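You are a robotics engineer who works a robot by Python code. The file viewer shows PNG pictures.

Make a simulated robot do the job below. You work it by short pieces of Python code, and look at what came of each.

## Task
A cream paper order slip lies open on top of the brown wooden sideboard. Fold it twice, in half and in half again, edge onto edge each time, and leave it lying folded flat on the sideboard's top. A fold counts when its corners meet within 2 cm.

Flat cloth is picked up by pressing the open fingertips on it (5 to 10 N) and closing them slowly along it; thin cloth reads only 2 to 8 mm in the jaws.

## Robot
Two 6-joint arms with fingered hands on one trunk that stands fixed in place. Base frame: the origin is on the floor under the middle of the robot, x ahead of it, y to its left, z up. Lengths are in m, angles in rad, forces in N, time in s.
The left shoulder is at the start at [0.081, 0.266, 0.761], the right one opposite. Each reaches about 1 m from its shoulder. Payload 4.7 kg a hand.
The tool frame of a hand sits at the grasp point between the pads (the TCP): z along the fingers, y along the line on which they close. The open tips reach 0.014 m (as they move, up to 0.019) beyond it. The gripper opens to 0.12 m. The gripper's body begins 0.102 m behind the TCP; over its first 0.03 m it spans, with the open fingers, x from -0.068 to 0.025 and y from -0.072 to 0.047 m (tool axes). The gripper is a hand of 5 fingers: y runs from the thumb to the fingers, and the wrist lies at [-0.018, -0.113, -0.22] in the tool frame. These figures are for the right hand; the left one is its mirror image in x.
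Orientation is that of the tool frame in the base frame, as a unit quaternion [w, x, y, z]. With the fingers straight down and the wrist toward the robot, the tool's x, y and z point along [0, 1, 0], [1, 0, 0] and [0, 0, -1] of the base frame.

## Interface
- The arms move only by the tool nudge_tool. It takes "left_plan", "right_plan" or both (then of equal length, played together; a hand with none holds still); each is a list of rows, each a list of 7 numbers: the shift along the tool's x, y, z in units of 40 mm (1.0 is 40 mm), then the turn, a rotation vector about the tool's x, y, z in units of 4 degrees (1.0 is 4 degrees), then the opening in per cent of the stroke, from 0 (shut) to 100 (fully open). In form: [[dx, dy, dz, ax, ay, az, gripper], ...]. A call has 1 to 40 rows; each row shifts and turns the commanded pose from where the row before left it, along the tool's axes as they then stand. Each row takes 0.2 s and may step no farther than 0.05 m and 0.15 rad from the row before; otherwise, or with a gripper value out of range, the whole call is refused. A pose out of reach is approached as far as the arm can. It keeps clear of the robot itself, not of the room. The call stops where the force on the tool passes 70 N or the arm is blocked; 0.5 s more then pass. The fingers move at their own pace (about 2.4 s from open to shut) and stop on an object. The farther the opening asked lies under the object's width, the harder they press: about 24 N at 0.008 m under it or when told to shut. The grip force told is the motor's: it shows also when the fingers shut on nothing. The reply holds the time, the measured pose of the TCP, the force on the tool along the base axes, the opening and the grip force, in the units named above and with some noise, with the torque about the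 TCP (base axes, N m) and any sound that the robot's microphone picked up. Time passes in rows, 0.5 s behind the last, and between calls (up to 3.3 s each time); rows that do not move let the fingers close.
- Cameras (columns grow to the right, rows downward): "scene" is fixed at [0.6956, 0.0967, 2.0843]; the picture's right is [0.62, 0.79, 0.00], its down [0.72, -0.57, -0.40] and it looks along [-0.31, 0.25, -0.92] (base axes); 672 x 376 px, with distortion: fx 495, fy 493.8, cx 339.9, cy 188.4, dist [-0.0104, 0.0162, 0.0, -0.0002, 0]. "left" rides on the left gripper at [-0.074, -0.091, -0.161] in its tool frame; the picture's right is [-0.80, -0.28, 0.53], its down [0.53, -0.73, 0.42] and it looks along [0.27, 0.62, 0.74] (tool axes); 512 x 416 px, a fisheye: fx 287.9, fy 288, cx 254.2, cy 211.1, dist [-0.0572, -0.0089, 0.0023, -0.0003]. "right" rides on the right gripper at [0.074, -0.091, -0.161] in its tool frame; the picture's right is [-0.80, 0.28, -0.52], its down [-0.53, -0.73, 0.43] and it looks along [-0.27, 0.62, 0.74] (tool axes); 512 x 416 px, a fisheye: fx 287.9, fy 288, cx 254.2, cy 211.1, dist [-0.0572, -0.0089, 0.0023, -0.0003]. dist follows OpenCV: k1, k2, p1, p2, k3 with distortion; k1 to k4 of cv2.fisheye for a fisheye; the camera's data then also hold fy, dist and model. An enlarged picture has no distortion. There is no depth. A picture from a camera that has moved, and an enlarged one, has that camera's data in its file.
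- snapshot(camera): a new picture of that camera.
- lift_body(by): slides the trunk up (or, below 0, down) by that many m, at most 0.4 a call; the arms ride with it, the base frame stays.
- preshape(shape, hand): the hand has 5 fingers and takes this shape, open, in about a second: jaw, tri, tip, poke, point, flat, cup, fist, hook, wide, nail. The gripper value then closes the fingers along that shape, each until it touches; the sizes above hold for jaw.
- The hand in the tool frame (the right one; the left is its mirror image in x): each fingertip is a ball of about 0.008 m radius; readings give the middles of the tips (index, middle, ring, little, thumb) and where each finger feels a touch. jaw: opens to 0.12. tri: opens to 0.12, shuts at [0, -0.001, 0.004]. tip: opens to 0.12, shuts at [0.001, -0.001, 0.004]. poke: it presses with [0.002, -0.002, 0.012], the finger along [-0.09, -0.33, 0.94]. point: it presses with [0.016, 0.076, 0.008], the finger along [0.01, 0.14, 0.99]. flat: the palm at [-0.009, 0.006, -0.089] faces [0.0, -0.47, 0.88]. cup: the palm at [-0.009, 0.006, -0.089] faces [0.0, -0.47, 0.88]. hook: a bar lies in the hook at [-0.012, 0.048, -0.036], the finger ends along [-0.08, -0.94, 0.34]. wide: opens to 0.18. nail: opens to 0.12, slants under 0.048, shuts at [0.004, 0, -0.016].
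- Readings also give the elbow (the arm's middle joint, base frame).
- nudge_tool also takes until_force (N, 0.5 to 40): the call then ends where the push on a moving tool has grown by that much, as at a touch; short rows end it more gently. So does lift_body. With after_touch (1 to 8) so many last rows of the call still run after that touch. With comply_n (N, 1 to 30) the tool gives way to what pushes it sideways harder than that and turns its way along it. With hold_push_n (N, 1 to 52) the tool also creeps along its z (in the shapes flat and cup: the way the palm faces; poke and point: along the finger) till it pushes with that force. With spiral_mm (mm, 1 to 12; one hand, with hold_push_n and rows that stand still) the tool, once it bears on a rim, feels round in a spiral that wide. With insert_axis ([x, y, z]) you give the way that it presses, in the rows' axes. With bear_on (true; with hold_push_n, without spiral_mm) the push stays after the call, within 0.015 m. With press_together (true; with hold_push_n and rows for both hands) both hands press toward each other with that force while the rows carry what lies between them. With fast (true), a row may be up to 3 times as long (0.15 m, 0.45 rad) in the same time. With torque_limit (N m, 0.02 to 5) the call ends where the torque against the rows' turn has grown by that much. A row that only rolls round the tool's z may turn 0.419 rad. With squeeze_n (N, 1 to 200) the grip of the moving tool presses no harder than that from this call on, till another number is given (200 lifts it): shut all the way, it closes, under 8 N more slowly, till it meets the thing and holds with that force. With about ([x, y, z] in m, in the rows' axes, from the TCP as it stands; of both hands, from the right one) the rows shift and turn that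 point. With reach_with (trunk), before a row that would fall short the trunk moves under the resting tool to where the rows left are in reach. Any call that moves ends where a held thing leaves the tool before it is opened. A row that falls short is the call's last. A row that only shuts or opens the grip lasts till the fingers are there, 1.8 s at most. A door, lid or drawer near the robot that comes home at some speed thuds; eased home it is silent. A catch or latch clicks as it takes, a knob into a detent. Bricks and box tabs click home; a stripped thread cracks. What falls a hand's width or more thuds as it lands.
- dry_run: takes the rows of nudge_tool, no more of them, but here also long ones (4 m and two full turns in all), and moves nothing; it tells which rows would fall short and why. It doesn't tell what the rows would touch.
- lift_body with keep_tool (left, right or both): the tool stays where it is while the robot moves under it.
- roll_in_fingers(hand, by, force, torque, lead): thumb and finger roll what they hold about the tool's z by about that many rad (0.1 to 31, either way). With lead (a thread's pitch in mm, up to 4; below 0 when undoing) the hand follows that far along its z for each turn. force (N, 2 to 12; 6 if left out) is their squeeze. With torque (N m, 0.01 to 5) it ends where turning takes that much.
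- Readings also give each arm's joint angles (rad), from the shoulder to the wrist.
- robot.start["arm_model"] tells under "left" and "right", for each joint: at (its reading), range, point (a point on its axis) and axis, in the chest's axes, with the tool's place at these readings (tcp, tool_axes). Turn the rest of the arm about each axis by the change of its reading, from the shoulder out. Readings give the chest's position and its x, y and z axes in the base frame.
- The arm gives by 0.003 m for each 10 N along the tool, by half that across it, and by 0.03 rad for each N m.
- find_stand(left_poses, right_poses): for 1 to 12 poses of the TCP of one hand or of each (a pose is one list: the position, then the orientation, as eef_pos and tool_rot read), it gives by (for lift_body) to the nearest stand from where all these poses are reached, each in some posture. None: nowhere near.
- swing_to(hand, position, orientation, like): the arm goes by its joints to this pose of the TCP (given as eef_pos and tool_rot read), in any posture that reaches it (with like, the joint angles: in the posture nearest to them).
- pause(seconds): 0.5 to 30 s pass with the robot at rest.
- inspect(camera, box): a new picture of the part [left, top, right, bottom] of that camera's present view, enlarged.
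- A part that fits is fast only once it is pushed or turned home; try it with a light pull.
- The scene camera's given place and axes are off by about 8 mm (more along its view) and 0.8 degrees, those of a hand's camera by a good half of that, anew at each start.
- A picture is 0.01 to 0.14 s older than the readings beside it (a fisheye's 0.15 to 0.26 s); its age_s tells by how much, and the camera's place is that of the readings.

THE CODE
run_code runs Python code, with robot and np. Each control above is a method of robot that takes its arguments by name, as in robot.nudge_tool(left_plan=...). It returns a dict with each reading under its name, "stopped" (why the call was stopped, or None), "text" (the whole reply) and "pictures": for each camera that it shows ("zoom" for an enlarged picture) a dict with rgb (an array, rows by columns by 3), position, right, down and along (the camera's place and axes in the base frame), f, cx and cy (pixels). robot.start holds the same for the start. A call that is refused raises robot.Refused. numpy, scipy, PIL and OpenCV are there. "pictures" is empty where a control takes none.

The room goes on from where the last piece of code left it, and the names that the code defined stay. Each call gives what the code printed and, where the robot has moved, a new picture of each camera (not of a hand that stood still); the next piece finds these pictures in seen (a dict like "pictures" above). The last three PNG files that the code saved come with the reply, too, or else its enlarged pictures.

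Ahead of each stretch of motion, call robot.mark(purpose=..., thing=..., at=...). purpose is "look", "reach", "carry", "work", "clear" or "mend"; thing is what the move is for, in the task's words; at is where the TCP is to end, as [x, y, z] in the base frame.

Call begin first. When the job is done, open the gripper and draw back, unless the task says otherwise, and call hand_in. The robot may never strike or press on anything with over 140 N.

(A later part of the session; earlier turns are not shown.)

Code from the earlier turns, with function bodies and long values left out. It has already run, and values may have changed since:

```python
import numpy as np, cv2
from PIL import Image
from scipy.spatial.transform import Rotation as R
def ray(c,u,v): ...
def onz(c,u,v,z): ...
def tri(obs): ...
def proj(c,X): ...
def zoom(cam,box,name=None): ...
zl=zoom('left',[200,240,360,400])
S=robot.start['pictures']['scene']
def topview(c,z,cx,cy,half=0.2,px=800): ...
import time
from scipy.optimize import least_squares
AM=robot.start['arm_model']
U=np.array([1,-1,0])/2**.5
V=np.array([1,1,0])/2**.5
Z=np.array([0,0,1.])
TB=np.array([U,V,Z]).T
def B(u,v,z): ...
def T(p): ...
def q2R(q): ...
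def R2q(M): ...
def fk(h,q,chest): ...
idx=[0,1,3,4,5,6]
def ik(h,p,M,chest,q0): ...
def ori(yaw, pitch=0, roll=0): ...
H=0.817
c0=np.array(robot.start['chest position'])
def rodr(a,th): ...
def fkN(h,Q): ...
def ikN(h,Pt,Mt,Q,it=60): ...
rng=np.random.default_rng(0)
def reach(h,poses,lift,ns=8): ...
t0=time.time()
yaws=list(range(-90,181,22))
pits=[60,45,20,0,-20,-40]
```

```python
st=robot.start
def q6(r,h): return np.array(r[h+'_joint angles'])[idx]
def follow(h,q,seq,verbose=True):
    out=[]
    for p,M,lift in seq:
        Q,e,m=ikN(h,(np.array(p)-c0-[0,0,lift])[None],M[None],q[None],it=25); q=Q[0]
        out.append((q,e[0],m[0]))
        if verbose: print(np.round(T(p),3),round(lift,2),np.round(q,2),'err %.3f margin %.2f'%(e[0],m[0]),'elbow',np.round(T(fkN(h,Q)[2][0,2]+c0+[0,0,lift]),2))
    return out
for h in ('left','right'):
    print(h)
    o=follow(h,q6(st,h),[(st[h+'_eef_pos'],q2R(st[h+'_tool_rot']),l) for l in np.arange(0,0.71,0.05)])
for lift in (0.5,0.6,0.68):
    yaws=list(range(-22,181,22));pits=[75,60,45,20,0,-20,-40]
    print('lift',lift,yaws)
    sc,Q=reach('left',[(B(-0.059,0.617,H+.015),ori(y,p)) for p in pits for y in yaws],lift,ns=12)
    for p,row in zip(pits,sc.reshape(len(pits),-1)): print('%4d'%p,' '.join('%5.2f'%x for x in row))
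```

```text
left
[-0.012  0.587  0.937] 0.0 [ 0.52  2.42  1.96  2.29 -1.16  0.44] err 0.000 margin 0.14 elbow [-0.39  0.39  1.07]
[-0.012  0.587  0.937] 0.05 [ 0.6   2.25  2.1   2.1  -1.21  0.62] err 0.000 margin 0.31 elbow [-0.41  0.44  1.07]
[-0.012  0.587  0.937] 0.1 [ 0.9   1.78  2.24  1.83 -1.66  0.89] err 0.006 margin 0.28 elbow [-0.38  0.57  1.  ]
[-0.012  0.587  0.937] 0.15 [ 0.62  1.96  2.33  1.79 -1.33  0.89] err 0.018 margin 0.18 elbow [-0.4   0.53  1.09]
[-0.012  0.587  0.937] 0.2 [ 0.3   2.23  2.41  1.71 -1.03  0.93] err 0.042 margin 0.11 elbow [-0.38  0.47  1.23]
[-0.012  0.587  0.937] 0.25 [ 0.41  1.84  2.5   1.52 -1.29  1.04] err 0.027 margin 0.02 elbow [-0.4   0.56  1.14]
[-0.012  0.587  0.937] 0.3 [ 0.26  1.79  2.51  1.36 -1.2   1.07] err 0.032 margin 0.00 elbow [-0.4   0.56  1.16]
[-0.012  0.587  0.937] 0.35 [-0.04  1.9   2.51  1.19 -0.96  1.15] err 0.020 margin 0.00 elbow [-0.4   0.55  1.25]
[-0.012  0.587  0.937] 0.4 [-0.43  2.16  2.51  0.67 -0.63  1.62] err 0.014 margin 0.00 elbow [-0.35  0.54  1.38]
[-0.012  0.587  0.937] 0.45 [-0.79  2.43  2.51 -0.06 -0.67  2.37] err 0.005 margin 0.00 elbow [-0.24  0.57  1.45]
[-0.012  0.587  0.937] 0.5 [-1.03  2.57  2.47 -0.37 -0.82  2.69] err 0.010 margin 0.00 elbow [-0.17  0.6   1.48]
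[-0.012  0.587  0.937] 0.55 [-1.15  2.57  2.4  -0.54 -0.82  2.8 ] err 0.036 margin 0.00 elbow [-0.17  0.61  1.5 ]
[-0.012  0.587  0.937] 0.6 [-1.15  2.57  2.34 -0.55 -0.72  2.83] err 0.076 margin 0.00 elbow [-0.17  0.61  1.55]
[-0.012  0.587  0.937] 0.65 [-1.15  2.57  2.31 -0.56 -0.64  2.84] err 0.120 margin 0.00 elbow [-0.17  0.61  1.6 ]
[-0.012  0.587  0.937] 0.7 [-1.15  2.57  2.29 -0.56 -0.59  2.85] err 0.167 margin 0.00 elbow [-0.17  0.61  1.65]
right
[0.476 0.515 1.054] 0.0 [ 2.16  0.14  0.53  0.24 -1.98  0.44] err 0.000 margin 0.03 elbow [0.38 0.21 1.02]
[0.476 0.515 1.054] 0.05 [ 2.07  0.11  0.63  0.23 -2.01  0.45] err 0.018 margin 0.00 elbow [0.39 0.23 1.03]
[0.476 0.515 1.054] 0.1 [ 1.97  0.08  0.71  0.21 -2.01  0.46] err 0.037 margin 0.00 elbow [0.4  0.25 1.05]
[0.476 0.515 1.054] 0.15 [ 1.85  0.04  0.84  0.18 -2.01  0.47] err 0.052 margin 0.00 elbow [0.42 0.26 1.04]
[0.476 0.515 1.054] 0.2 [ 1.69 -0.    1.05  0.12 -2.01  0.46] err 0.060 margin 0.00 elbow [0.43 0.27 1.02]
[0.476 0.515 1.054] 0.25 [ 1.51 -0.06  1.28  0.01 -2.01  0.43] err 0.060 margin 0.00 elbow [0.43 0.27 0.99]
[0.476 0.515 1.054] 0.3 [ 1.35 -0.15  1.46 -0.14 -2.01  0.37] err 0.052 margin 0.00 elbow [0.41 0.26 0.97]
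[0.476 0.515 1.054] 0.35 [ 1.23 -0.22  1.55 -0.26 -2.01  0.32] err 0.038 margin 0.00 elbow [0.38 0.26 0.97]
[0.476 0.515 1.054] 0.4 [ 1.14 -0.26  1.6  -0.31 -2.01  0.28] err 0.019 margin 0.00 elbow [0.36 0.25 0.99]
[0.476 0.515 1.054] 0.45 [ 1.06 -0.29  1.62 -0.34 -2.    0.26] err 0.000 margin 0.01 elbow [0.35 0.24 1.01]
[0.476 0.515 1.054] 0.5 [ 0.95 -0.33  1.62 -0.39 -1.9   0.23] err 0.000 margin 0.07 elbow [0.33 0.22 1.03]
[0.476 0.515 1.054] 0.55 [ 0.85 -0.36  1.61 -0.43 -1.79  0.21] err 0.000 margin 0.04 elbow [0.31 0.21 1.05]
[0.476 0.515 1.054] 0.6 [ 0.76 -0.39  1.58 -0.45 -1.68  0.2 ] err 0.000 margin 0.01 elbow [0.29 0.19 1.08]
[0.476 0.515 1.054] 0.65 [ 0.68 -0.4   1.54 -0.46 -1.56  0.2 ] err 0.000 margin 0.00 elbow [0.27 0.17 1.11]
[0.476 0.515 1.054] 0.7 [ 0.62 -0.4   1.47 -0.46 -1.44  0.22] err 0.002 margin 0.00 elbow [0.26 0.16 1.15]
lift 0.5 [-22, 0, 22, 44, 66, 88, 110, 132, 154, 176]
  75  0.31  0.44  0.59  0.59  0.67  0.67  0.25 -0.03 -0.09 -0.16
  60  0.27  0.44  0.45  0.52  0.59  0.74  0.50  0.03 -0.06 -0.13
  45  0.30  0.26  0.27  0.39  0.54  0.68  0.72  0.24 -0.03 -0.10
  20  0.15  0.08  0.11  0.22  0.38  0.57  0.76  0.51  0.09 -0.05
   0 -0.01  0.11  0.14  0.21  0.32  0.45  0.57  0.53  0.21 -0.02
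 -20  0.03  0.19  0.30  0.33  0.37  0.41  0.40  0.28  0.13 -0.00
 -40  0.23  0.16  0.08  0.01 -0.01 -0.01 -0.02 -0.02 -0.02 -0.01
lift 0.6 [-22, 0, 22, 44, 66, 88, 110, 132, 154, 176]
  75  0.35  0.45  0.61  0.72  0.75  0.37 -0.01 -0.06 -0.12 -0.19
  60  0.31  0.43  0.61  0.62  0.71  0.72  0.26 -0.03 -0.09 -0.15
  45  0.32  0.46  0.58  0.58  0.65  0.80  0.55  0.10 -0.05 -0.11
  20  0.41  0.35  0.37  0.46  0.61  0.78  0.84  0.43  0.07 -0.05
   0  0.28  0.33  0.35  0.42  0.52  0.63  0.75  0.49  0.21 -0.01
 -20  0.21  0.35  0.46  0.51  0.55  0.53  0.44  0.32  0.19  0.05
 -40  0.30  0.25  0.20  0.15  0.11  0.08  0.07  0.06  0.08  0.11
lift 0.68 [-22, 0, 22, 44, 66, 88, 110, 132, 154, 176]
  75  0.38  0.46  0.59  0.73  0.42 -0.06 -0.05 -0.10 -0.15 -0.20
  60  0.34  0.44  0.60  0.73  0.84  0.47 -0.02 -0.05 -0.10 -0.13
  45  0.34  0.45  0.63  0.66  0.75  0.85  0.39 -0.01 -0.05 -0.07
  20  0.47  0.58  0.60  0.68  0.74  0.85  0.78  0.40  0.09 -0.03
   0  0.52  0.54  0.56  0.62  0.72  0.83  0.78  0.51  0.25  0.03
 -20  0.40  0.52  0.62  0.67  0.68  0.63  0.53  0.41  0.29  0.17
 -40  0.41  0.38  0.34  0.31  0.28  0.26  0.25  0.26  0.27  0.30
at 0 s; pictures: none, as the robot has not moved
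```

```python
def allsol(h,p,M,lift,ns=200):
    rg=np.array(AM[h]['range'])[idx]
    Q,e,m=ikN(h,np.tile(p-c0-[0,0,lift],(ns,1)),np.tile(M,(ns,1,1)),rng.uniform(rg[:,0],rg[:,1],(ns,6)),it=100)
    S=[]
    for q,mm in zip(Q[e<5e-4],m[e<5e-4]):
        if not any(np.abs(q-s).max()<0.05 for s in S): S.append(q)
    return S
for lift in (0.55,0.62):
  for y,pt,dz in ((90,0,0.1),(90,0,0.015),(90,30,0.04),(90,60,0.04),(90,-25,0.02),(45,0,0.03),(0,0,0.015),(0,30,0.03),(0,60,0.03),(0,-25,0.02)):
    for s in allsol('left',B(-0.059,0.617,H+dz),ori(y,pt),lift,60):
        print(lift,y,pt,dz,np.round(s,2),'elbow',np.round(T(fkN('left',s[None])[2][0,2]+c0+[0,0,lift]),2))
print('lamp',T(onz(S,97,42,0.02)))
```

```text
0.55 90 0 0.1 [-0.31  1.27  2.1   1.47 -0.87 -0.49] elbow [-0.46  0.49  1.19]
0.55 90 0 0.1 [-0.31  1.27  2.11 -1.67  0.87  2.66] elbow [-0.46  0.49  1.19]
0.55 90 0 0.015 [-0.28  1.    1.97  1.34 -0.99 -0.65] elbow [-0.44  0.45  1.08]
0.55 90 0 0.015 [-0.28  1.    1.97 -1.8   0.99  2.49] elbow [-0.44  0.45  1.08]
0.55 90 30 0.04 [-0.44  1.03  1.78  2.3  -0.69 -1.57] elbow [-0.48  0.41  1.11]
0.55 90 30 0.04 [-0.44  1.03  1.78 -0.84  0.69  1.57] elbow [-0.48  0.41  1.11]
0.55 90 60 0.04 [-0.36  0.81  1.41 -0.32  1.15  1.01] elbow [-0.43  0.38  1.03]
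0.55 90 60 0.04 [-0.36  0.81  1.41  2.82 -1.15 -2.13] elbow [-0.43  0.38  1.03]
0.55 90 -25 0.02 [-0.03  0.81  2.02  0.95 -1.66 -0.44] elbow [-0.34  0.47  1.01]
0.55 90 -25 0.02 [-0.03  0.81  2.03 -2.19  1.66  2.7 ] elbow [-0.34  0.47  1.01]
0.55 45 0 0.03 [-0.36  0.92  2.23  0.59 -1.07  0.47] elbow [-0.45  0.41  1.06]
0.55 45 0 0.03 [-0.36  0.92  2.23 -2.55  1.07 -2.67] elbow [-0.45  0.41  1.06]
0.55 0 0 0.015 [-0.23  0.56  2.3   0.03 -1.63  0.98] elbow [-0.35  0.35  0.95]
0.55 0 30 0.03 [-0.43  0.19  2.29  2.49  1.05 -2.23] elbow [-0.3   0.18  0.92]
0.55 0 30 0.03 [-0.43  0.19  2.29 -0.65 -1.05  0.92] elbow [-0.3   0.18  0.92]
0.55 0 60 0.03 [-0.51  0.03  1.97 -1.81 -0.68  1.86] elbow [-0.27  0.11  0.92]
0.55 0 60 0.03 [-0.51  0.03  1.96  1.33  0.68 -1.28] elbow [-0.27  0.11  0.92]
0.55 0 -25 0.02 [-0.09  0.8   2.11  0.65 -1.77  1.11] elbow [-0.36  0.46  1.01]
0.55 0 -25 0.02 [-0.09  0.8   2.11 -2.49  1.77 -2.03] elbow [-0.36  0.46  1.01]
0.62 90 0 0.1 [-0.28  1.04  2.   -1.78  0.97  2.52] elbow [-0.44  0.45  1.17]
0.62 90 0 0.1 [-0.28  1.04  2.    1.36 -0.97 -0.62] elbow [-0.44  0.45  1.17]
0.62 90 0 0.015 [-0.26  0.84  1.82  1.27 -1.02 -0.82] elbow [-0.41  0.41  1.1 ]
0.62 90 0 0.015 [-0.26  0.84  1.82 -1.87  1.02  2.32] elbow [-0.41  0.41  1.1 ]
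0.62 90 30 0.04 [-0.37  0.86  1.61  2.2  -0.81 -1.65] elbow [-0.44  0.39  1.12]
0.62 90 30 0.04 [-0.37  0.86  1.61 -0.95  0.81  1.49] elbow [-0.44  0.39  1.12]
0.62 90 60 0.04 [-0.26  0.7   1.15  2.72 -1.31 -2.19] elbow [-0.39  0.38  1.06]
0.62 90 60 0.04 [-0.26  0.7   1.15 -0.42  1.31  0.96] elbow [-0.39  0.38  1.06]
0.62 90 -25 0.02 [-0.06  0.68  1.89  0.81 -1.59 -0.59] elbow [-0.33  0.43  1.05]
0.62 90 -25 0.02 [-0.06  0.68  1.89 -2.33  1.59  2.55] elbow [-0.33  0.43  1.05]
0.62 45 0 0.03 [-0.36  0.74  2.08  0.54 -0.99  0.28] elbow [-0.42  0.36  1.08]
0.62 45 0 0.03 [-0.36  0.74  2.08 -2.6   0.99 -2.86] elbow [-0.42  0.36  1.08]
0.62 0 0 0.015 [-0.28  0.44  2.13 -0.06 -1.42  0.92] elbow [-0.33  0.3   1.  ]
0.62 0 30 0.03 [-0.45  0.14  2.09 -0.78 -0.86  1.06] elbow [-0.29  0.16  0.98]
0.62 0 30 0.03 [-0.45  0.14  2.09  2.36  0.86 -2.08] elbow [-0.29  0.16  0.98]
0.62 0 60 0.03 [-0.46  0.03  1.72 -2.02 -0.76  2.14] elbow [-0.26  0.13  0.98]
0.62 0 60 0.03 [-0.46  0.03  1.72  1.12  0.76 -1.  ] elbow [-0.26  0.13  0.98]
0.62 0 -25 0.02 [-0.12  0.67  1.97 -2.63  1.66 -2.17] elbow [-0.34  0.41  1.04]
0.62 0 -25 0.02 [-0.12  0.67  1.97  0.51 -1.66  0.97] elbow [-0.34  0.41  1.04]
lamp [-1.1462 -0.9064  0.02  ]
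at 0 s; pictures: none, as the robot has not moved
```

```python
robot.mark(purpose='reach',thing='order slip',at=[0.4065,0.4232,1.537])
r=robot.lift_body(by=0.4)
r=robot.lift_body(by=0.2)
print(r['text'])
zs0=zoom('scene',[340,150,452,262],'a.png')
```

```text
t: 8.5
left_eef_pos: [0.4068, 0.425, 1.5352]
left_tool_rot: [0.001, 0.707, 0.708, -0.001]
left_ft_force: [0.2, 0.7, -0.2]
left_ft_torque: [-0.01, 0.0, 0.01]
left_finger_gap: 0.1195
left_grasp_force: 0.0
left_shape: jaw
left_fingertips: [[-0.0072, 0.068, 0.0042], [0.0137, 0.0678, 0.0051], [0.0333, 0.0692, 0.0004], [0.0512, 0.0668, -0.0225], [0.0004, -0.0692, 0.0032]]
left_joint angles: [0.539, 2.429, 0.0, 1.955, 2.295, -1.175, 0.443]
left_elbow: [-0.0041, 0.5499, 1.6679]
right_eef_pos: [0.702, 0.0281, 1.6535]
right_tool_rot: [0.0, 0.707, 0.707, 0.0]
right_ft_force: [0.8, 0.1, -0.4]
right_ft_torque: [0.01, 0.0, 0.0]
right_finger_gap: 0.1198
right_grasp_force: 0.0
right_shape: jaw
right_fingertips: [[0.0061, 0.0677, 0.0048], [-0.0127, 0.0685, 0.0047], [-0.0328, 0.0693, 0.0002], [-0.0499, 0.0677, -0.0216], [0.0004, -0.0688, 0.0025]]
right_joint angles: [2.159, 0.15, 0.0, 0.559, 0.246, -2.002, 0.443]
right_elbow: [0.4227, -0.1159, 1.6199]
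trunk travel left (down, up): [-0.835, 0.105]
chest position: [0.0045, 0.0025, 1.3561]
chest axes: [[1.0, 0.0, -0.0031], [0.0, 1.0, -0.0022], [0.0031, 0.0022, 1.0]]
at 8 s; pictures: scene, right, left, a.png
```

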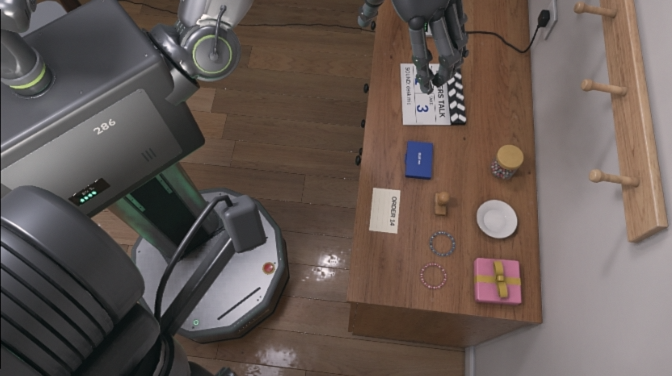

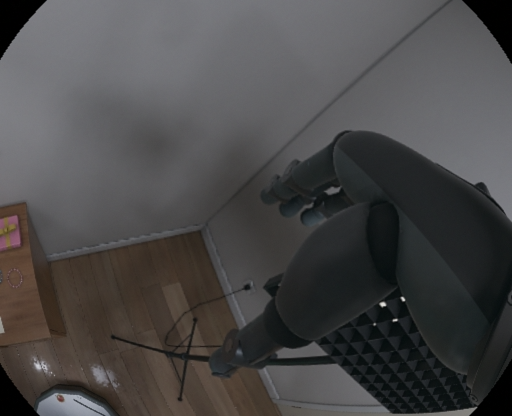

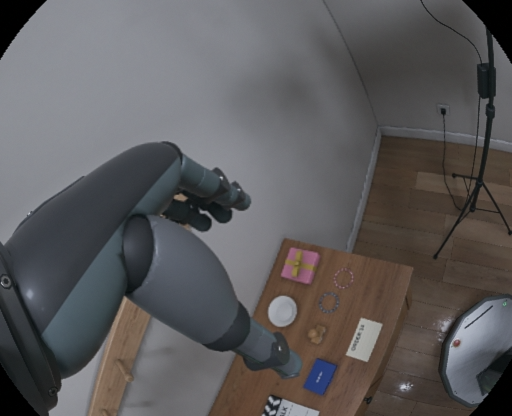

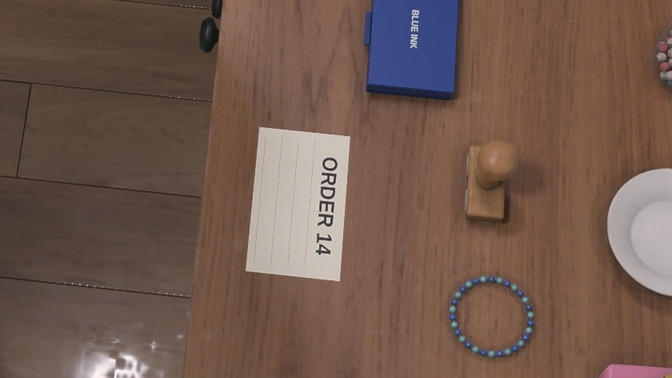

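```python
last=r
P=np.array([T(onz(zs0,u,v,0.817)) for u,v in [(340,281),(246,270),(259,127),(350,136)]])
print(P,[np.linalg.norm(P[i]-P[(i+1)%4]) for i in range(4)])
zl1=zoom('left',[325,300,405,380],'b.png')
qa=q6(r,'left'); 
qb=[s for s in allsol('left',B(-0.059,0.617,H+0.11),ori(90,0),0.6) if s[4]<0][0]
for s in np.linspace(0,1,11):
    p,M,Pj,_=fkN('left',(qa+(qb-qa)*s)[None]); print(np.round(T(p[0]+c0+[0,0,.6]),3),np.round(T(Pj[0,2]+c0+[0,0,.6]),2))
print(qb)
```

```text
[[-0.0103  0.6633  0.817 ]
 [-0.0106  0.5879  0.817 ]
 [-0.1363  0.5867  0.817 ]
 [-0.1371  0.6623  0.817 ]] [np.float64(0.07542331496923993), np.float64(0.12569872188547976), np.float64(0.07564507359914273), np.float64(0.12683196566047988)]
[-0.014  0.582  1.543] [-0.39  0.38  1.67]
[-0.012  0.621  1.491] [-0.39  0.44  1.64]
[-0.011  0.653  1.433] [-0.39  0.48  1.61]
[-0.011  0.678  1.37 ] [-0.4   0.52  1.56]
[-0.014  0.694  1.304] [-0.4   0.54  1.51]
[-0.018  0.702  1.237] [-0.41  0.56  1.45]
[-0.024  0.701  1.169] [-0.41  0.56  1.4 ]
[-0.031  0.691  1.103] [-0.42  0.56  1.34]
[-0.04   0.673  1.04 ] [-0.43  0.54  1.28]
[-0.049  0.648  0.981] [-0.44  0.51  1.23]
[-0.059  0.617  0.927] [-0.45  0.47  1.18]
[-0.2928  1.133   2.0477  1.3985 -0.938  -0.5581]
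at 8 s; pictures: b.png
```

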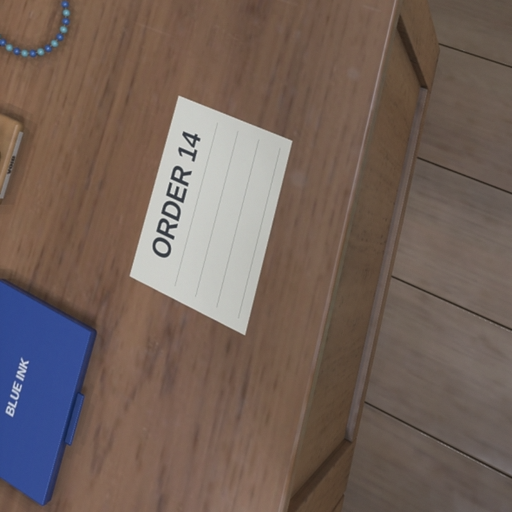

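```python
c_lo=[(204,77),(336,124),(239,422),(108,327)]; c_hi=[(179,96),(292,141),(245,334),(130,276)]; c_s=[(340,281),(246,270),(259,127),(350,136)]
for z in (0.79,0.795,0.80,0.805):
    for cam,cs in ((zl,c_lo),(zl1,c_hi),(zs0,c_s)):
        P=np.array([T(onz(cam,u,v,z)) for u,v in cs]); print(z,P.mean(0),np.round([np.linalg.norm(P[i]-P[(i+1)%4]) for i in range(4)],4))
H=0.80
tgt=B(-0.062,0.625,H+0.10)
qb=[s for s in allsol('left',tgt,ori(90,0),0.6) if s[4]<0][0]
like=np.zeros(7);like[idx]=qb
robot.mark(purpose='reach',thing='order slip',at=B(-0.062,0.625,H+0.015).tolist())
r=robot.swing_to(hand='left',position=tgt.tolist(),orientation=R2q(ori(90,0)),like=like.tolist())
print(r['text'])
```

```text
0.79 [-0.0623  0.6316  0.79  ] [0.0771 0.129  0.0772 0.1292]
0.79 [-0.0605  0.6292  0.79  ] [0.0761 0.1271 0.0761 0.1276]
0.79 [-0.0842  0.6264  0.79  ] [0.077  0.1284 0.0773 0.1295]
0.795 [-0.0617  0.629   0.795 ] [0.0759 0.1269 0.076  0.1271]
0.795 [-0.0603  0.6283  0.795 ] [0.0757 0.1264 0.0757 0.1269]
0.795 [-0.0822  0.6262  0.795 ] [0.0767 0.1279 0.077  0.129 ]
0.8 [-0.0611  0.6263  0.8   ] [0.0746 0.1248 0.0747 0.125 ]
0.8 [-0.0601  0.6274  0.8   ] [0.0753 0.1257 0.0753 0.1262]
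0.8 [-0.0802  0.6259  0.8   ] [0.0764 0.1274 0.0767 0.1285]
0.805 [-0.0605  0.6237  0.805 ] [0.0734 0.1227 0.0735 0.1229]
0.805 [-0.0599  0.6266  0.805 ] [0.0749 0.125  0.0749 0.1255]
0.805 [-0.0783  0.6256  0.805 ] [0.0761 0.1269 0.0764 0.128 ]
t: 14.5
left_eef_pos: [0.3978, 0.4852, 0.9005]
left_tool_rot: [0.0, 0.924, 0.383, 0.0]
left_ft_force: [0.7, 0.7, -0.1]
left_ft_torque: [0.0, 0.01, -0.03]
left_finger_gap: 0.1195
left_grasp_force: 0.1
left_shape: jaw
left_fingertips: [[-0.0072, 0.068, 0.0042], [0.0137, 0.0678, 0.0051], [0.0333, 0.0692, 0.0004], [0.0512, 0.0668, -0.0225], [0.0004, -0.0692, 0.0032]]
left_joint angles: [-0.286, 1.075, 0.0, 1.997, 1.381, -0.956, -0.623]
left_elbow: [0.0084, 0.6413, 1.1598]
right_eef_pos: [0.702, 0.0281, 1.654]
right_tool_rot: [0.0, 0.707, 0.707, 0.0]
right_ft_force: [-0.2, -0.3, 0.5]
right_ft_torque: [0.04, 0.01, 0.0]
right_finger_gap: 0.1198
right_grasp_force: 0.1
right_shape: jaw
right_fingertips: [[0.0061, 0.0677, 0.0048], [-0.0127, 0.0685, 0.0047], [-0.0328, 0.0693, 0.0002], [-0.0499, 0.0677, -0.0216], [0.0004, -0.0688, 0.0025]]
right_joint angles: [2.143, 0.148, 0.0, 0.59, 0.244, -2.016, 0.447]
right_elbow: [0.4275, -0.1201, 1.62]
trunk travel left (down, up): [-0.835, 0.105]
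chest position: [0.0041, 0.0032, 1.3602]
chest axes: [[1.0, 0.0, -0.0032], [0.0, 1.0, -0.0026], [0.0032, 0.0026, 1.0]]
at 15 s; pictures: scene, left
```

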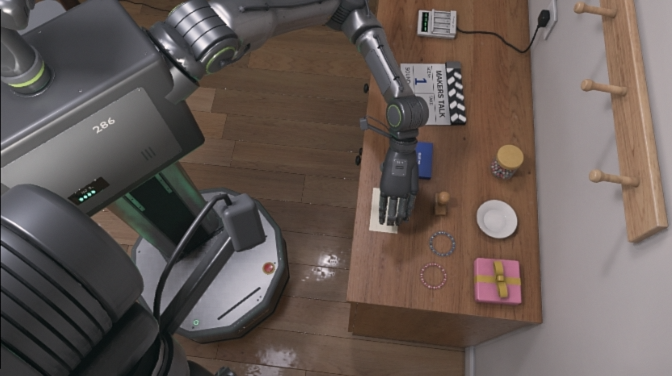

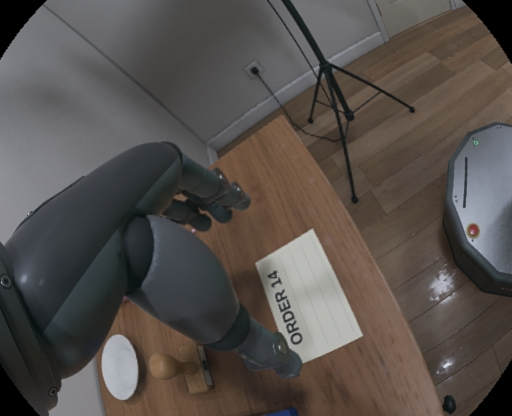

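```python
last=r
zl2=zoom('left',[235,215,395,385],'a.png')
zf=zoom('left',[150,130,330,400])
im=zf['rgb'].copy()
Mh=q2R(r['left_tool_rot']);ph=np.array(r['left_eef_pos'])
for t in r['left_fingertips']:
    X=ph+Mh@np.array(t);uv=proj(zf,X);rad=zf['f']*0.008/((X-zf['position'])@zf['along'])
    cv2.circle(im,(int(uv[0]),int(uv[1])),int(rad),(255,0,0),1)
Image.fromarray(im).save('b.png'); print(zl2['rgb'].shape)
```

```text
(512, 512, 3)
at 15 s; pictures: a.png, b.png
```

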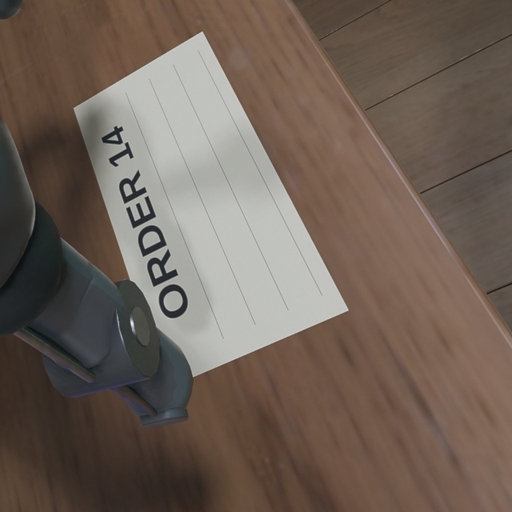

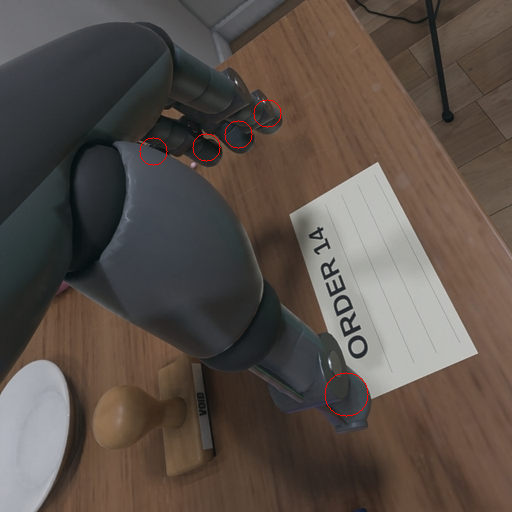

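```python
c_2=[(74,108),(202,31),(348,310)]
def corr(c,x):
    d=dict(c); Mc=np.array([c['right'],c['down'],c['along']]).T
    d['position']=c['position']+Mc@x[3:6]; Mc=Mc@R.from_rotvec(x[:3]).as_matrix()
    d['right'],d['down'],d['along']=Mc.T; return d
def rect(p):
    u,v,z,a,l,w=p; e1=np.array([np.cos(a),np.sin(a)]);e2=np.array([-np.sin(a),np.cos(a)])
    return [B(*(np.array([u,v])+s*l/2*e1+t*w/2*e2),z) for s,t in ((1,1),(1,-1),(-1,-1),(-1,1))]
def res(x):
    C=rect(x[:6]);o=[]
    for cam,cs,k in ((zl,c_lo,6),(zl1,c_hi,6),(zl2,c_2,6),(zs0,c_s,12)):
        cc=corr(cam,x[k:k+6])
        for X,uv in zip(C,cs): o+=list((proj(cc,X)-uv)/(1.0+cam['f']*0.0015))
    o+=list(x[6:9]/0.005)+list(x[9:12]/0.003)+list(x[12:15]/0.009)+list(x[15:18]/0.007)
    return o
s=least_squares(res,np.r_[-0.06,0.627,0.797,0,0.126,0.076,np.zeros(12)])
print(s.x[:6],s.x[6:12],s.x[12:],np.abs(s.fun).max()); print(np.sqrt(np.diag(np.linalg.inv(s.jac.T@s.jac)))[:6])
xl=s.x[6:12];xs=s.x[12:]
print([T(onz(zl2,u,v,0.796)) for u,v in c_2])
```

```text
[-0.0595  0.6275  0.7981 -0.0044  0.1263  0.0753] [-0.001   0.0003  0.0014  0.0007 -0.0021  0.0001] [-0.0108  0.0001  0.0029 -0.0002  0.0047  0.0003] 1.1959740810853743
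[0.0011 0.0009 0.004  0.0063 0.0012 0.0009]
[array([0.0039, 0.6672, 0.796 ]), array([0.004 , 0.5913, 0.796 ]), array([-0.1238,  0.592 ,  0.796 ])]
at 15 s; pictures: none, as the robot has not moved
```

```python
from scipy.spatial.transform import Slerp
H=0.798
cmd={'p':tgt.copy(),'M':ori(90,0),'g':100.}
def rows_for(poses,start=None):
    s=start or cmd; p,M=s['p'],s['M']; rows=[]
    for p2,M2,g in poses:
        rows.append([float(x) for x in np.r_[M.T@(p2-p)/0.04,np.degrees(R.from_matrix(M.T@M2).as_rotvec())/4,g]]); p,M=p2,M2
    return rows
def seg(a,b,n):
    sl=Slerp([0,1],R.from_matrix([a[1],b[1]]))
    return [(a[0]+(b[0]-a[0])*s,sl(s).as_matrix(),a[2]+(b[2]-a[2])*s) for s in np.arange(1,n+1)/n]
def cur(): return (cmd['p'].copy(),cmd['M'].copy(),cmd['g'])
def tips(r):
    return np.array([T(np.array(r['left_eef_pos'])+q2R(r['left_tool_rot'])@np.array(t)) for t in r['left_fingertips']])
def show(r):
    print('stopped',r['stopped'],'| tcp',T(r['left_eef_pos']),'F',T(r['left_ft_force']),'tq',T(r['left_ft_torque']),'gap',r['left_finger_gap'],'grip',r['left_grasp_force'])
    print(' tips(u,v,z-H) mm',np.round((tips(r)-[0,0,H])*1000,1).tolist())
    ex=[l for l in r['text'].split('\n') if not l.startswith(('right_','chest','trunk','t:','left_eef','left_tool','left_ft_force:','left_ft_torque','left_finger_gap','left_grasp','left_shape','left_elbow'))]
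    print(' '+'\n '.join(ex))
def go(poses,sync=False,quiet=False,**kw):
    global last
    r=robot.nudge_tool(left_plan=rows_for(poses),**kw); last=r
    cmd['p'],cmd['M'],cmd['g']=poses[-1]
    if sync or r['stopped'] or 'hold_push_n' in kw:
        cmd['p']=np.array(r['left_eef_pos'])
    if not quiet: show(r)
    return r
a=cur(); b=(B(-0.059,0.6255,H+0.030),ori(90,0),29.)
ps=[(p,M,29.) for p,M,g in seg(a,b,9)]
r=go(ps)
z=zoom('left',[150,130,350,380],'a.png')
```

```text
stopped None | tcp [-0.0595  0.6251  0.8281] F [-0.      0.1414 -0.2   ] tq [-0.0071 -0.0212  0.02  ] gap 0.0332 grip 0.0
 tips(u,v,z-H) mm [[-33.4, 617.7, 25.0], [-33.8, 638.1, 25.7], [-32.9, 657.8, 29.6], [-31.6, 674.6, 43.7], [-85.6, 625.4, 26.6]]
 left_fingertips: [[-0.0073, 0.0261, 0.0051], [0.0131, 0.0257, 0.0044], [0.0328, 0.0266, 0.0004], [0.0495, 0.0279, -0.0137], [0.0003, -0.0261, 0.0035]]
 left_joint angles: [-0.255, 0.883, 0.0, 1.848, 1.3, -1.011, -0.789]
 left joints allow a turn about the tool's z of: [1.396, -2.443]
at 17 s; pictures: scene, left, a.png
```

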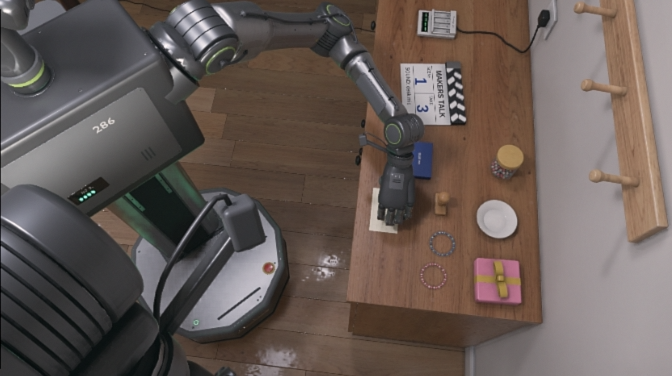

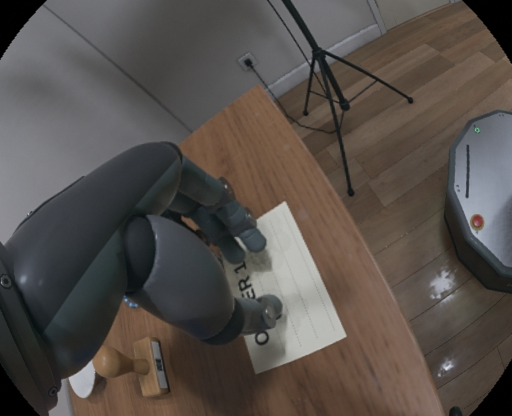

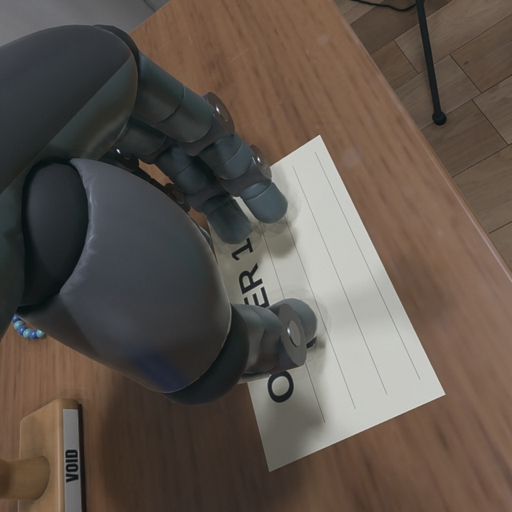

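```python
z3=z
print([T(onz(corr(z3,xl),u,v,H)) for u,v in [(319,135),(445,394),(270,471)]])
a=cur(); b=(B(-0.0592,0.6258,H+0.006),ori(90,0.8),29.)
r=go(seg(a,b,12),until_force=3)
z=zoom('left',[190,170,370,380],'a.png')
```

```text
[array([0.0009, 0.591 , 0.798 ]), array([-0.1237,  0.5911,  0.798 ]), array([-0.1234,  0.6654,  0.798 ])]
stopped stopped in row 9 (left hand): the force on the tool changed by as much as was asked; the commanded pose now lies on the row's line, as far along as the tool got | tcp [-0.0585  0.6271  0.8135] F [-0.1414  0.4243  1.6   ] tq [-0.0071  0.0495  0.02  ] gap 0.0337 grip 0.1
 tips(u,v,z-H) mm [[-32.4, 619.8, 10.6], [-32.8, 640.2, 11.2], [-32.0, 659.9, 15.1], [-30.8, 676.6, 29.1], [-84.9, 626.7, 11.0]]
 left_fingertips: [[-0.0073, 0.0261, 0.0051], [0.0131, 0.0257, 0.0044], [0.0328, 0.0266, 0.0004], [0.0495, 0.0279, -0.0137], [-0.0003, -0.0264, 0.0043]]
 left_touch: [-, -, -, -, [-0.0054, -0.0311, 0.015]]
 left_joint angles: [-0.251, 0.857, 0.0, 1.817, 1.302, -1.007, -0.827]
 left joints allow a turn about the tool's z of: [1.396, -2.443]
 stopped in row 9 (left hand): the force on the tool changed by as much as was asked; the commanded pose now lies on the row's line, as far along as the tool got
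at 19 s; pictures: scene, left, a.png
```

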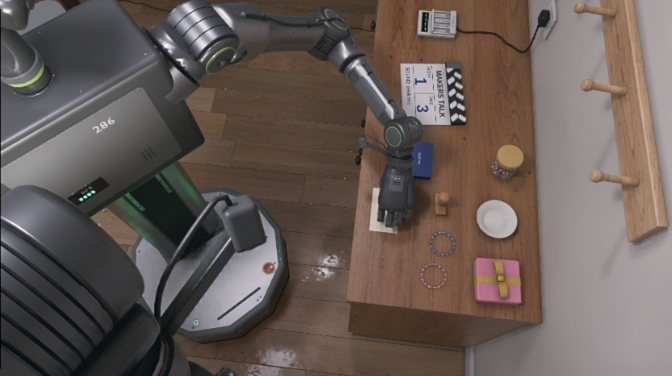

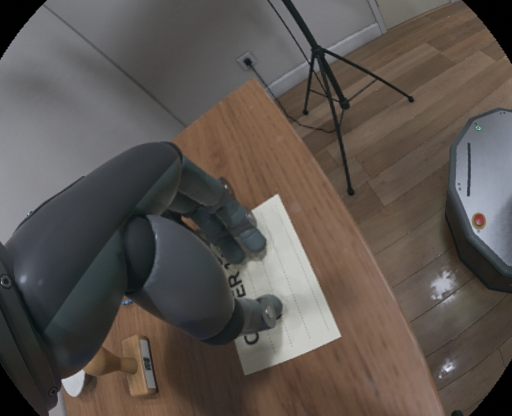

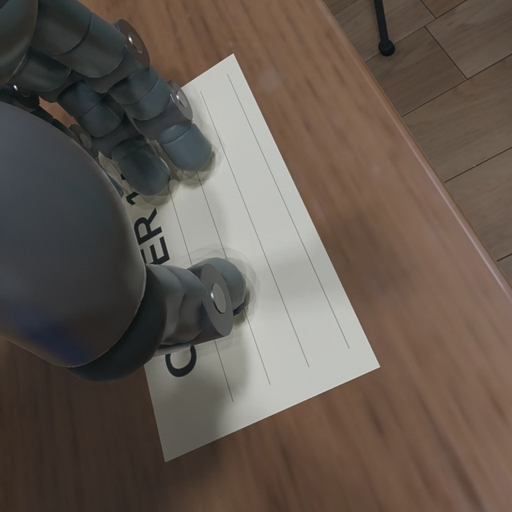

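```python
robot.mark(purpose='work',thing='order slip',at=B(-0.0585,0.627,H+0.014).tolist())
cmd['M']=ori(90,0.6)
a=cur(); b=(a[0]+B(-0.0005,0,-0.001),ori(90,-1.6),29.)
r=go(seg(a,b,3)+[b]*4,hold_push_n=6)
z=zoom('left',[220,270,310,350],'a.png')
z=zoom('left',[205,200,295,280],'b.png')
```

```text
stopped None | tcp [-0.0584  0.6271  0.8137] F [ 1.3435 -0.495   6.6   ] tq [-0.1061 -0.1909 -0.03  ] gap 0.0345 grip 0.1
 tips(u,v,z-H) mm [[-32.8, 619.8, 9.7], [-32.8, 640.1, 10.6], [-31.8, 659.8, 14.5], [-30.1, 676.6, 28.5], [-84.9, 626.8, 12.1]]
 left_mean force: [0.34, -0.67, 6.58]
 left_fingertips: [[-0.0072, 0.0258, 0.0054], [0.0131, 0.0257, 0.0044], [0.0328, 0.0266, 0.0004], [0.0495, 0.0279, -0.0137], [-0.0003, -0.0264, 0.0043]]
 left_touch: [[-0.0121, 0.0271, 0.0141], -, -, -, -]
 left_joint angles: [-0.237, 0.85, 0.0, 1.824, 1.262, -1.042, -0.796]
 left joints allow a turn about the tool's z of: [1.396, -2.443]
at 21 s; pictures: scene, a.png, b.png
```

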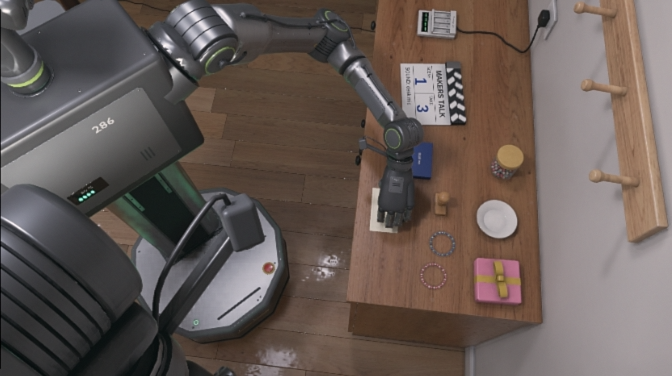

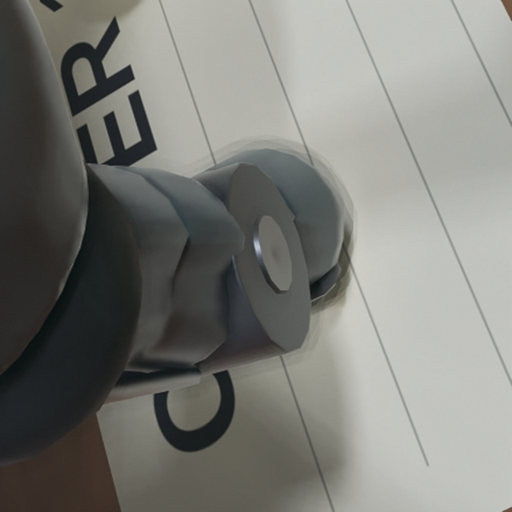

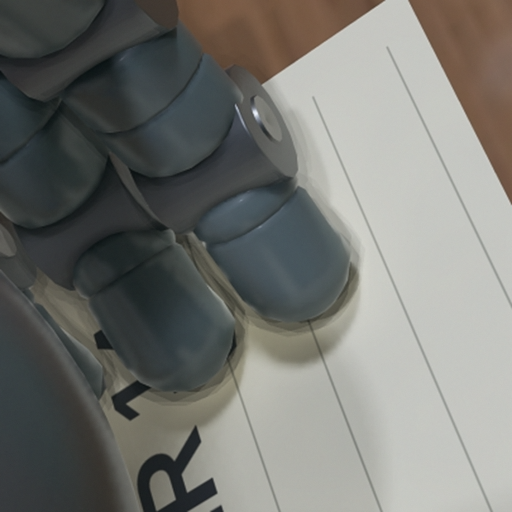

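```python
def att(r):
    M=TB.T@q2R(r['left_tool_rot']); 
    return np.round([np.degrees(np.arctan2(M[0,1],M[1,1])),np.degrees(np.arcsin(M[2,1])),np.degrees(np.arcsin(M[2,0]))],2)
a=cur(); b=(a[0]+B(0,0,-0.0005),ori(90,-0.8,-2.0),29.)
r=go(seg(a,b,3)+[b]*4,hold_push_n=8); print(att(r))
```

```text
stopped None | tcp [-0.0588  0.6271  0.8131] F [ 0.6364 -0.495   8.    ] tq [ 0.0707 -0.1838  0.    ] gap 0.0352 grip 0.0
 tips(u,v,z-H) mm [[-33.0, 619.7, 9.8], [-32.6, 640.0, 10.9], [-32.1, 659.9, 13.6], [-30.7, 677.0, 27.2], [-85.2, 626.7, 10.9]]
 left_mean force: [1.35, 0.57, 7.86]
 left_fingertips: [[-0.0072, 0.0258, 0.0054], [0.013, 0.0262, 0.0037], [0.0328, 0.0266, 0.0004], [0.0495, 0.0279, -0.0137], [-0.0003, -0.0264, 0.0043]]
 left_touch: [-, [0.0182, 0.0228, 0.014], -, -, -]
 left_joint angles: [-0.234, 0.855, 0.0, 1.798, 1.314, -1.04, -0.822]
 left joints allow a turn about the tool's z of: [1.396, -2.443]
[90.08 -0.23 -1.76]
at 23 s; pictures: scene
```

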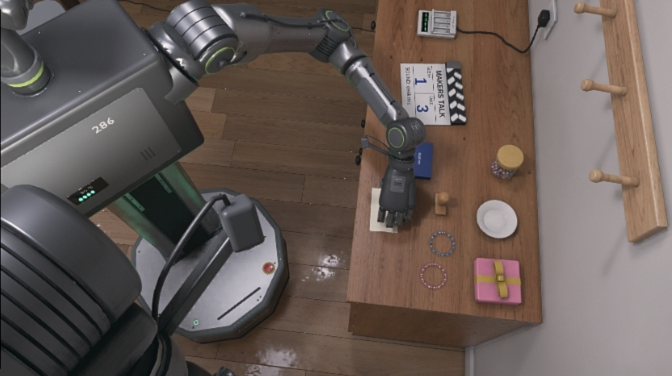

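```python
def cop(r):
    F=T(r.get('left_mean force',r['left_ft_force']));t=T(r['left_ft_torque']);zc=-0.014
    return np.round([(zc*F[0]-t[1])/F[2],(t[0]+zc*F[1])/F[2]],4)
a=cur(); b=(a[0]+B(0,0,-0.0008),ori(90,0.1,-1.2),29.)
r=go(seg(a,b,2)+[b]*4,hold_push_n=8); print(att(r),cop(r))
```

```text
stopped None | tcp [-0.059   0.6271  0.8132] F [ 0.5657 -1.2728  7.7   ] tq [ 0.0354 -0.0778  0.    ] gap 0.0351 grip 0.1
 tips(u,v,z-H) mm [[-33.2, 619.7, 10.1], [-32.9, 639.6, 10.1], [-32.3, 659.8, 14.3], [-31.0, 676.7, 28.1], [-84.8, 626.0, 11.9]]
 left_mean force: [-0.77, -1.04, 8.15]
 left_fingertips: [[-0.0072, 0.0258, 0.0054], [0.0127, 0.026, 0.005], [0.0328, 0.0266, 0.0004], [0.0495, 0.0279, -0.0137], [-0.0011, -0.0258, 0.0031]]
 left_touch: [-, -, -, -, [-0.0051, -0.0301, 0.0138]]
 left_joint angles: [-0.243, 0.857, 0.0, 1.799, 1.325, -1.019, -0.838]
 left joints allow a turn about the tool's z of: [1.396, -2.443]
[90.18  0.39 -1.15] [0.0092 0.0065]
at 24 s; pictures: scene
```

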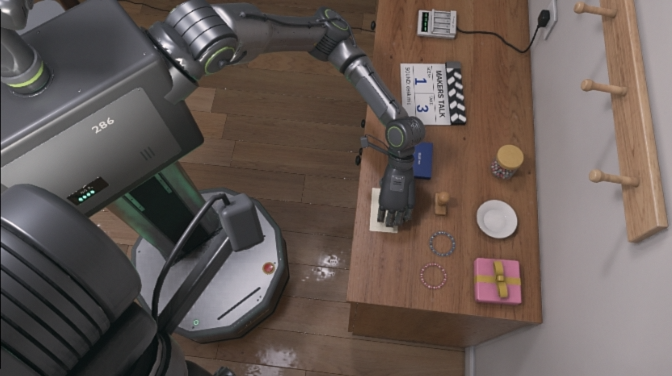

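```python
a=cur(); M=ori(90,0.25,-1.2)
ps=[(a[0],M,g) for g in (26.3,23.6,20.9,18.2,18.2,18.2)]
r=go(ps,hold_push_n=8); print(att(r),cop(r))
z=zoom('left',[190,170,370,380],'a.png')
z=zoom('scene',[350,170,430,250],'b.png')
```

```text
stopped None | tcp [-0.0574  0.6264  0.814 ] F [ 1.7678 -0.0707 10.7   ] tq [-0.      0.0707  0.    ] gap 0.0249 grip 7.5
 tips(u,v,z-H) mm [[-36.8, 619.3, 11.0], [-36.5, 639.8, 12.0], [-37.5, 659.7, 15.8], [-34.6, 676.5, 28.8], [-76.1, 625.3, 12.7]]
 left_mean force: [0.9, -0.24, 7.67]
 left_fingertips: [[-0.0069, 0.0206, 0.0052], [0.0136, 0.0209, 0.0038], [0.0334, 0.0199, -0.0005], [0.0499, 0.0228, -0.0139], [-0.001, -0.0187, 0.0033]]
 left_touch: [-, -, -, -, [-0.0052, -0.023, 0.0141]]
 left_joint angles: [-0.239, 0.855, 0.0, 1.798, 1.319, -1.025, -0.834]
 left joints allow a turn about the tool's z of: [1.396, -2.443]
[90.08  0.2  -1.32] [-0.0107 -0.0009]
at 27 s; pictures: scene, left, a.png, b.png
```

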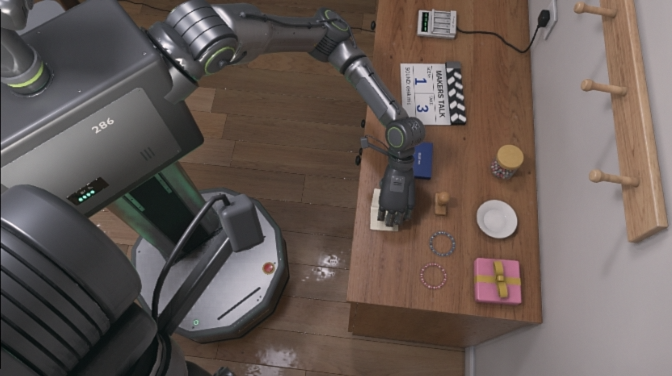

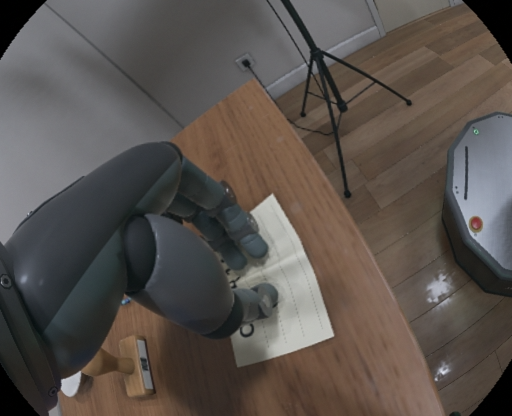

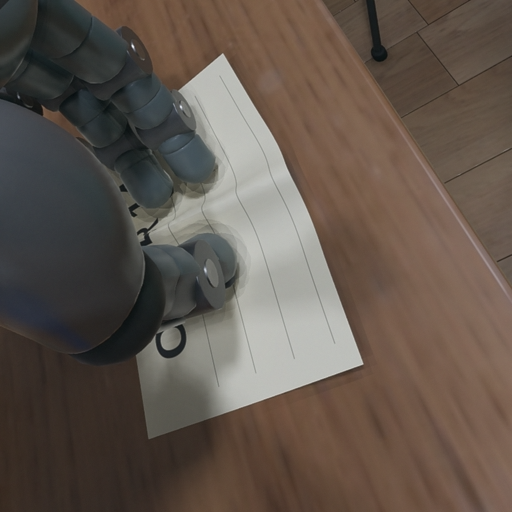

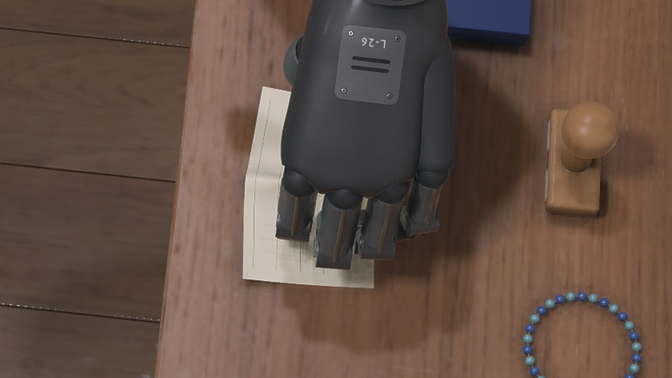

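```python
z4=zoom('left',[190,170,370,380])
zc=corr(z4,xl)
for h in (0,0.003,0.006): print(h,[np.round(T(onz(zc,u,v,H+h))*1000,1)[:2].tolist() for u,v in [(223,53),(363,364),(148,438),(272,135),(290,180),(311,222)]])
z=zoom('left',[225,215,335,325],'a.png')
z=zoom('left',[215,280,350,380],'b.png')
z=zoom('scene',[355,180,410,240],'c.png')
```

```text
0 [[5.9, 593.6], [-120.4, 594.5], [-114.4, 669.0], [-40.6, 589.8], [-59.9, 590.9], [-76.7, 590.6]]
0.003 [[3.3, 593.0], [-120.9, 593.9], [-115.0, 667.1], [-42.5, 589.2], [-61.4, 590.3], [-77.9, 590.0]]
0.006 [[0.7, 592.3], [-121.4, 593.2], [-115.6, 665.1], [-44.3, 588.6], [-62.9, 589.7], [-79.2, 589.3]]
at 27 s; pictures: a.png, b.png, c.png
```

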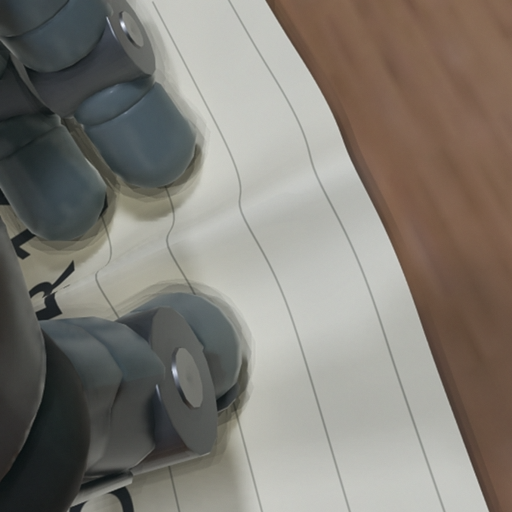

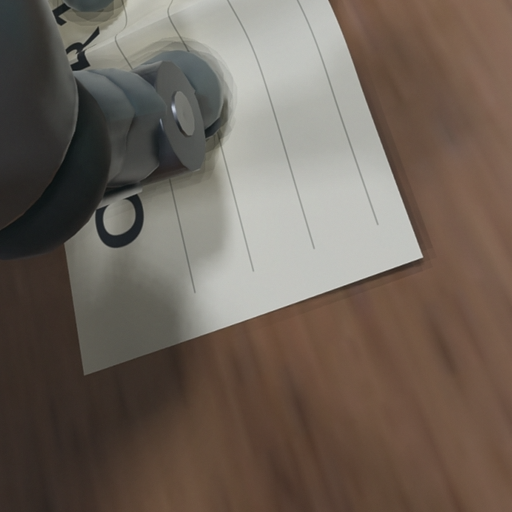

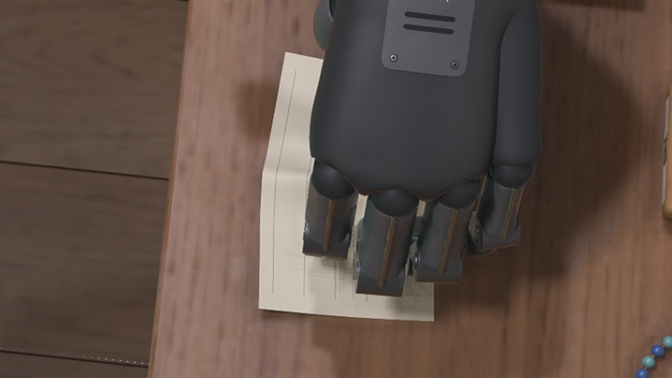

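```python
def projN(c,X):
    d=X-c['position']; zz=d@c['along']
    return np.stack([c['f']*(d@c['right'])/zz+c['cx'],c['f']*(d@c['down'])/zz+c['cy']],-1)
def rectify(c,z,u0,u1,v0,v1,ppm=5,grid=10,name=None):
    us=np.arange(u0,u1,1/ppm);vs=np.arange(v1,v0,-1/ppm);uu,vv=np.meshgrid(us,vs)
    X=np.stack([uu/1000,vv/1000,np.full_like(uu,z)],-1)@TB.T
    m=projN(c,X).astype(np.float32); im=cv2.remap(c['rgb'],m[...,0],m[...,1],cv2.INTER_CUBIC)
    if grid:
        for u in range(int(np.ceil(u0/grid))*grid,int(u1),grid):
            x=int((u-u0)*ppm); cv2.line(im,(x,0),(x,8),(255,255,0),1)
            if u%(2*grid)==0: cv2.putText(im,str(u),(x-12,20),0,0.35,(255,255,0),1)
            for v in range(int(np.ceil(v0/grid))*grid,int(v1),grid): cv2.circle(im,(x,int((v1-v)*ppm)),1,(255,0,0),-1)
        for v in range(int(np.ceil(v0/grid))*grid,int(v1),grid):
            y=int((v1-v)*ppm); cv2.putText(im,str(v),(2,y+4),0,0.35,(255,255,0),1)
    if name: Image.fromarray(im).save(name)
    return im
rectify(corr(zl2,xl),H,-140,20,575,680,name='a.png')
rectify(corr(z4,xl),H+0.002,-140,20,575,680,name='b.png')
z=zoom('left',[215,255,275,315],'c.png')
```

```text
at 27 s; pictures: a.png, b.png, c.png
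```

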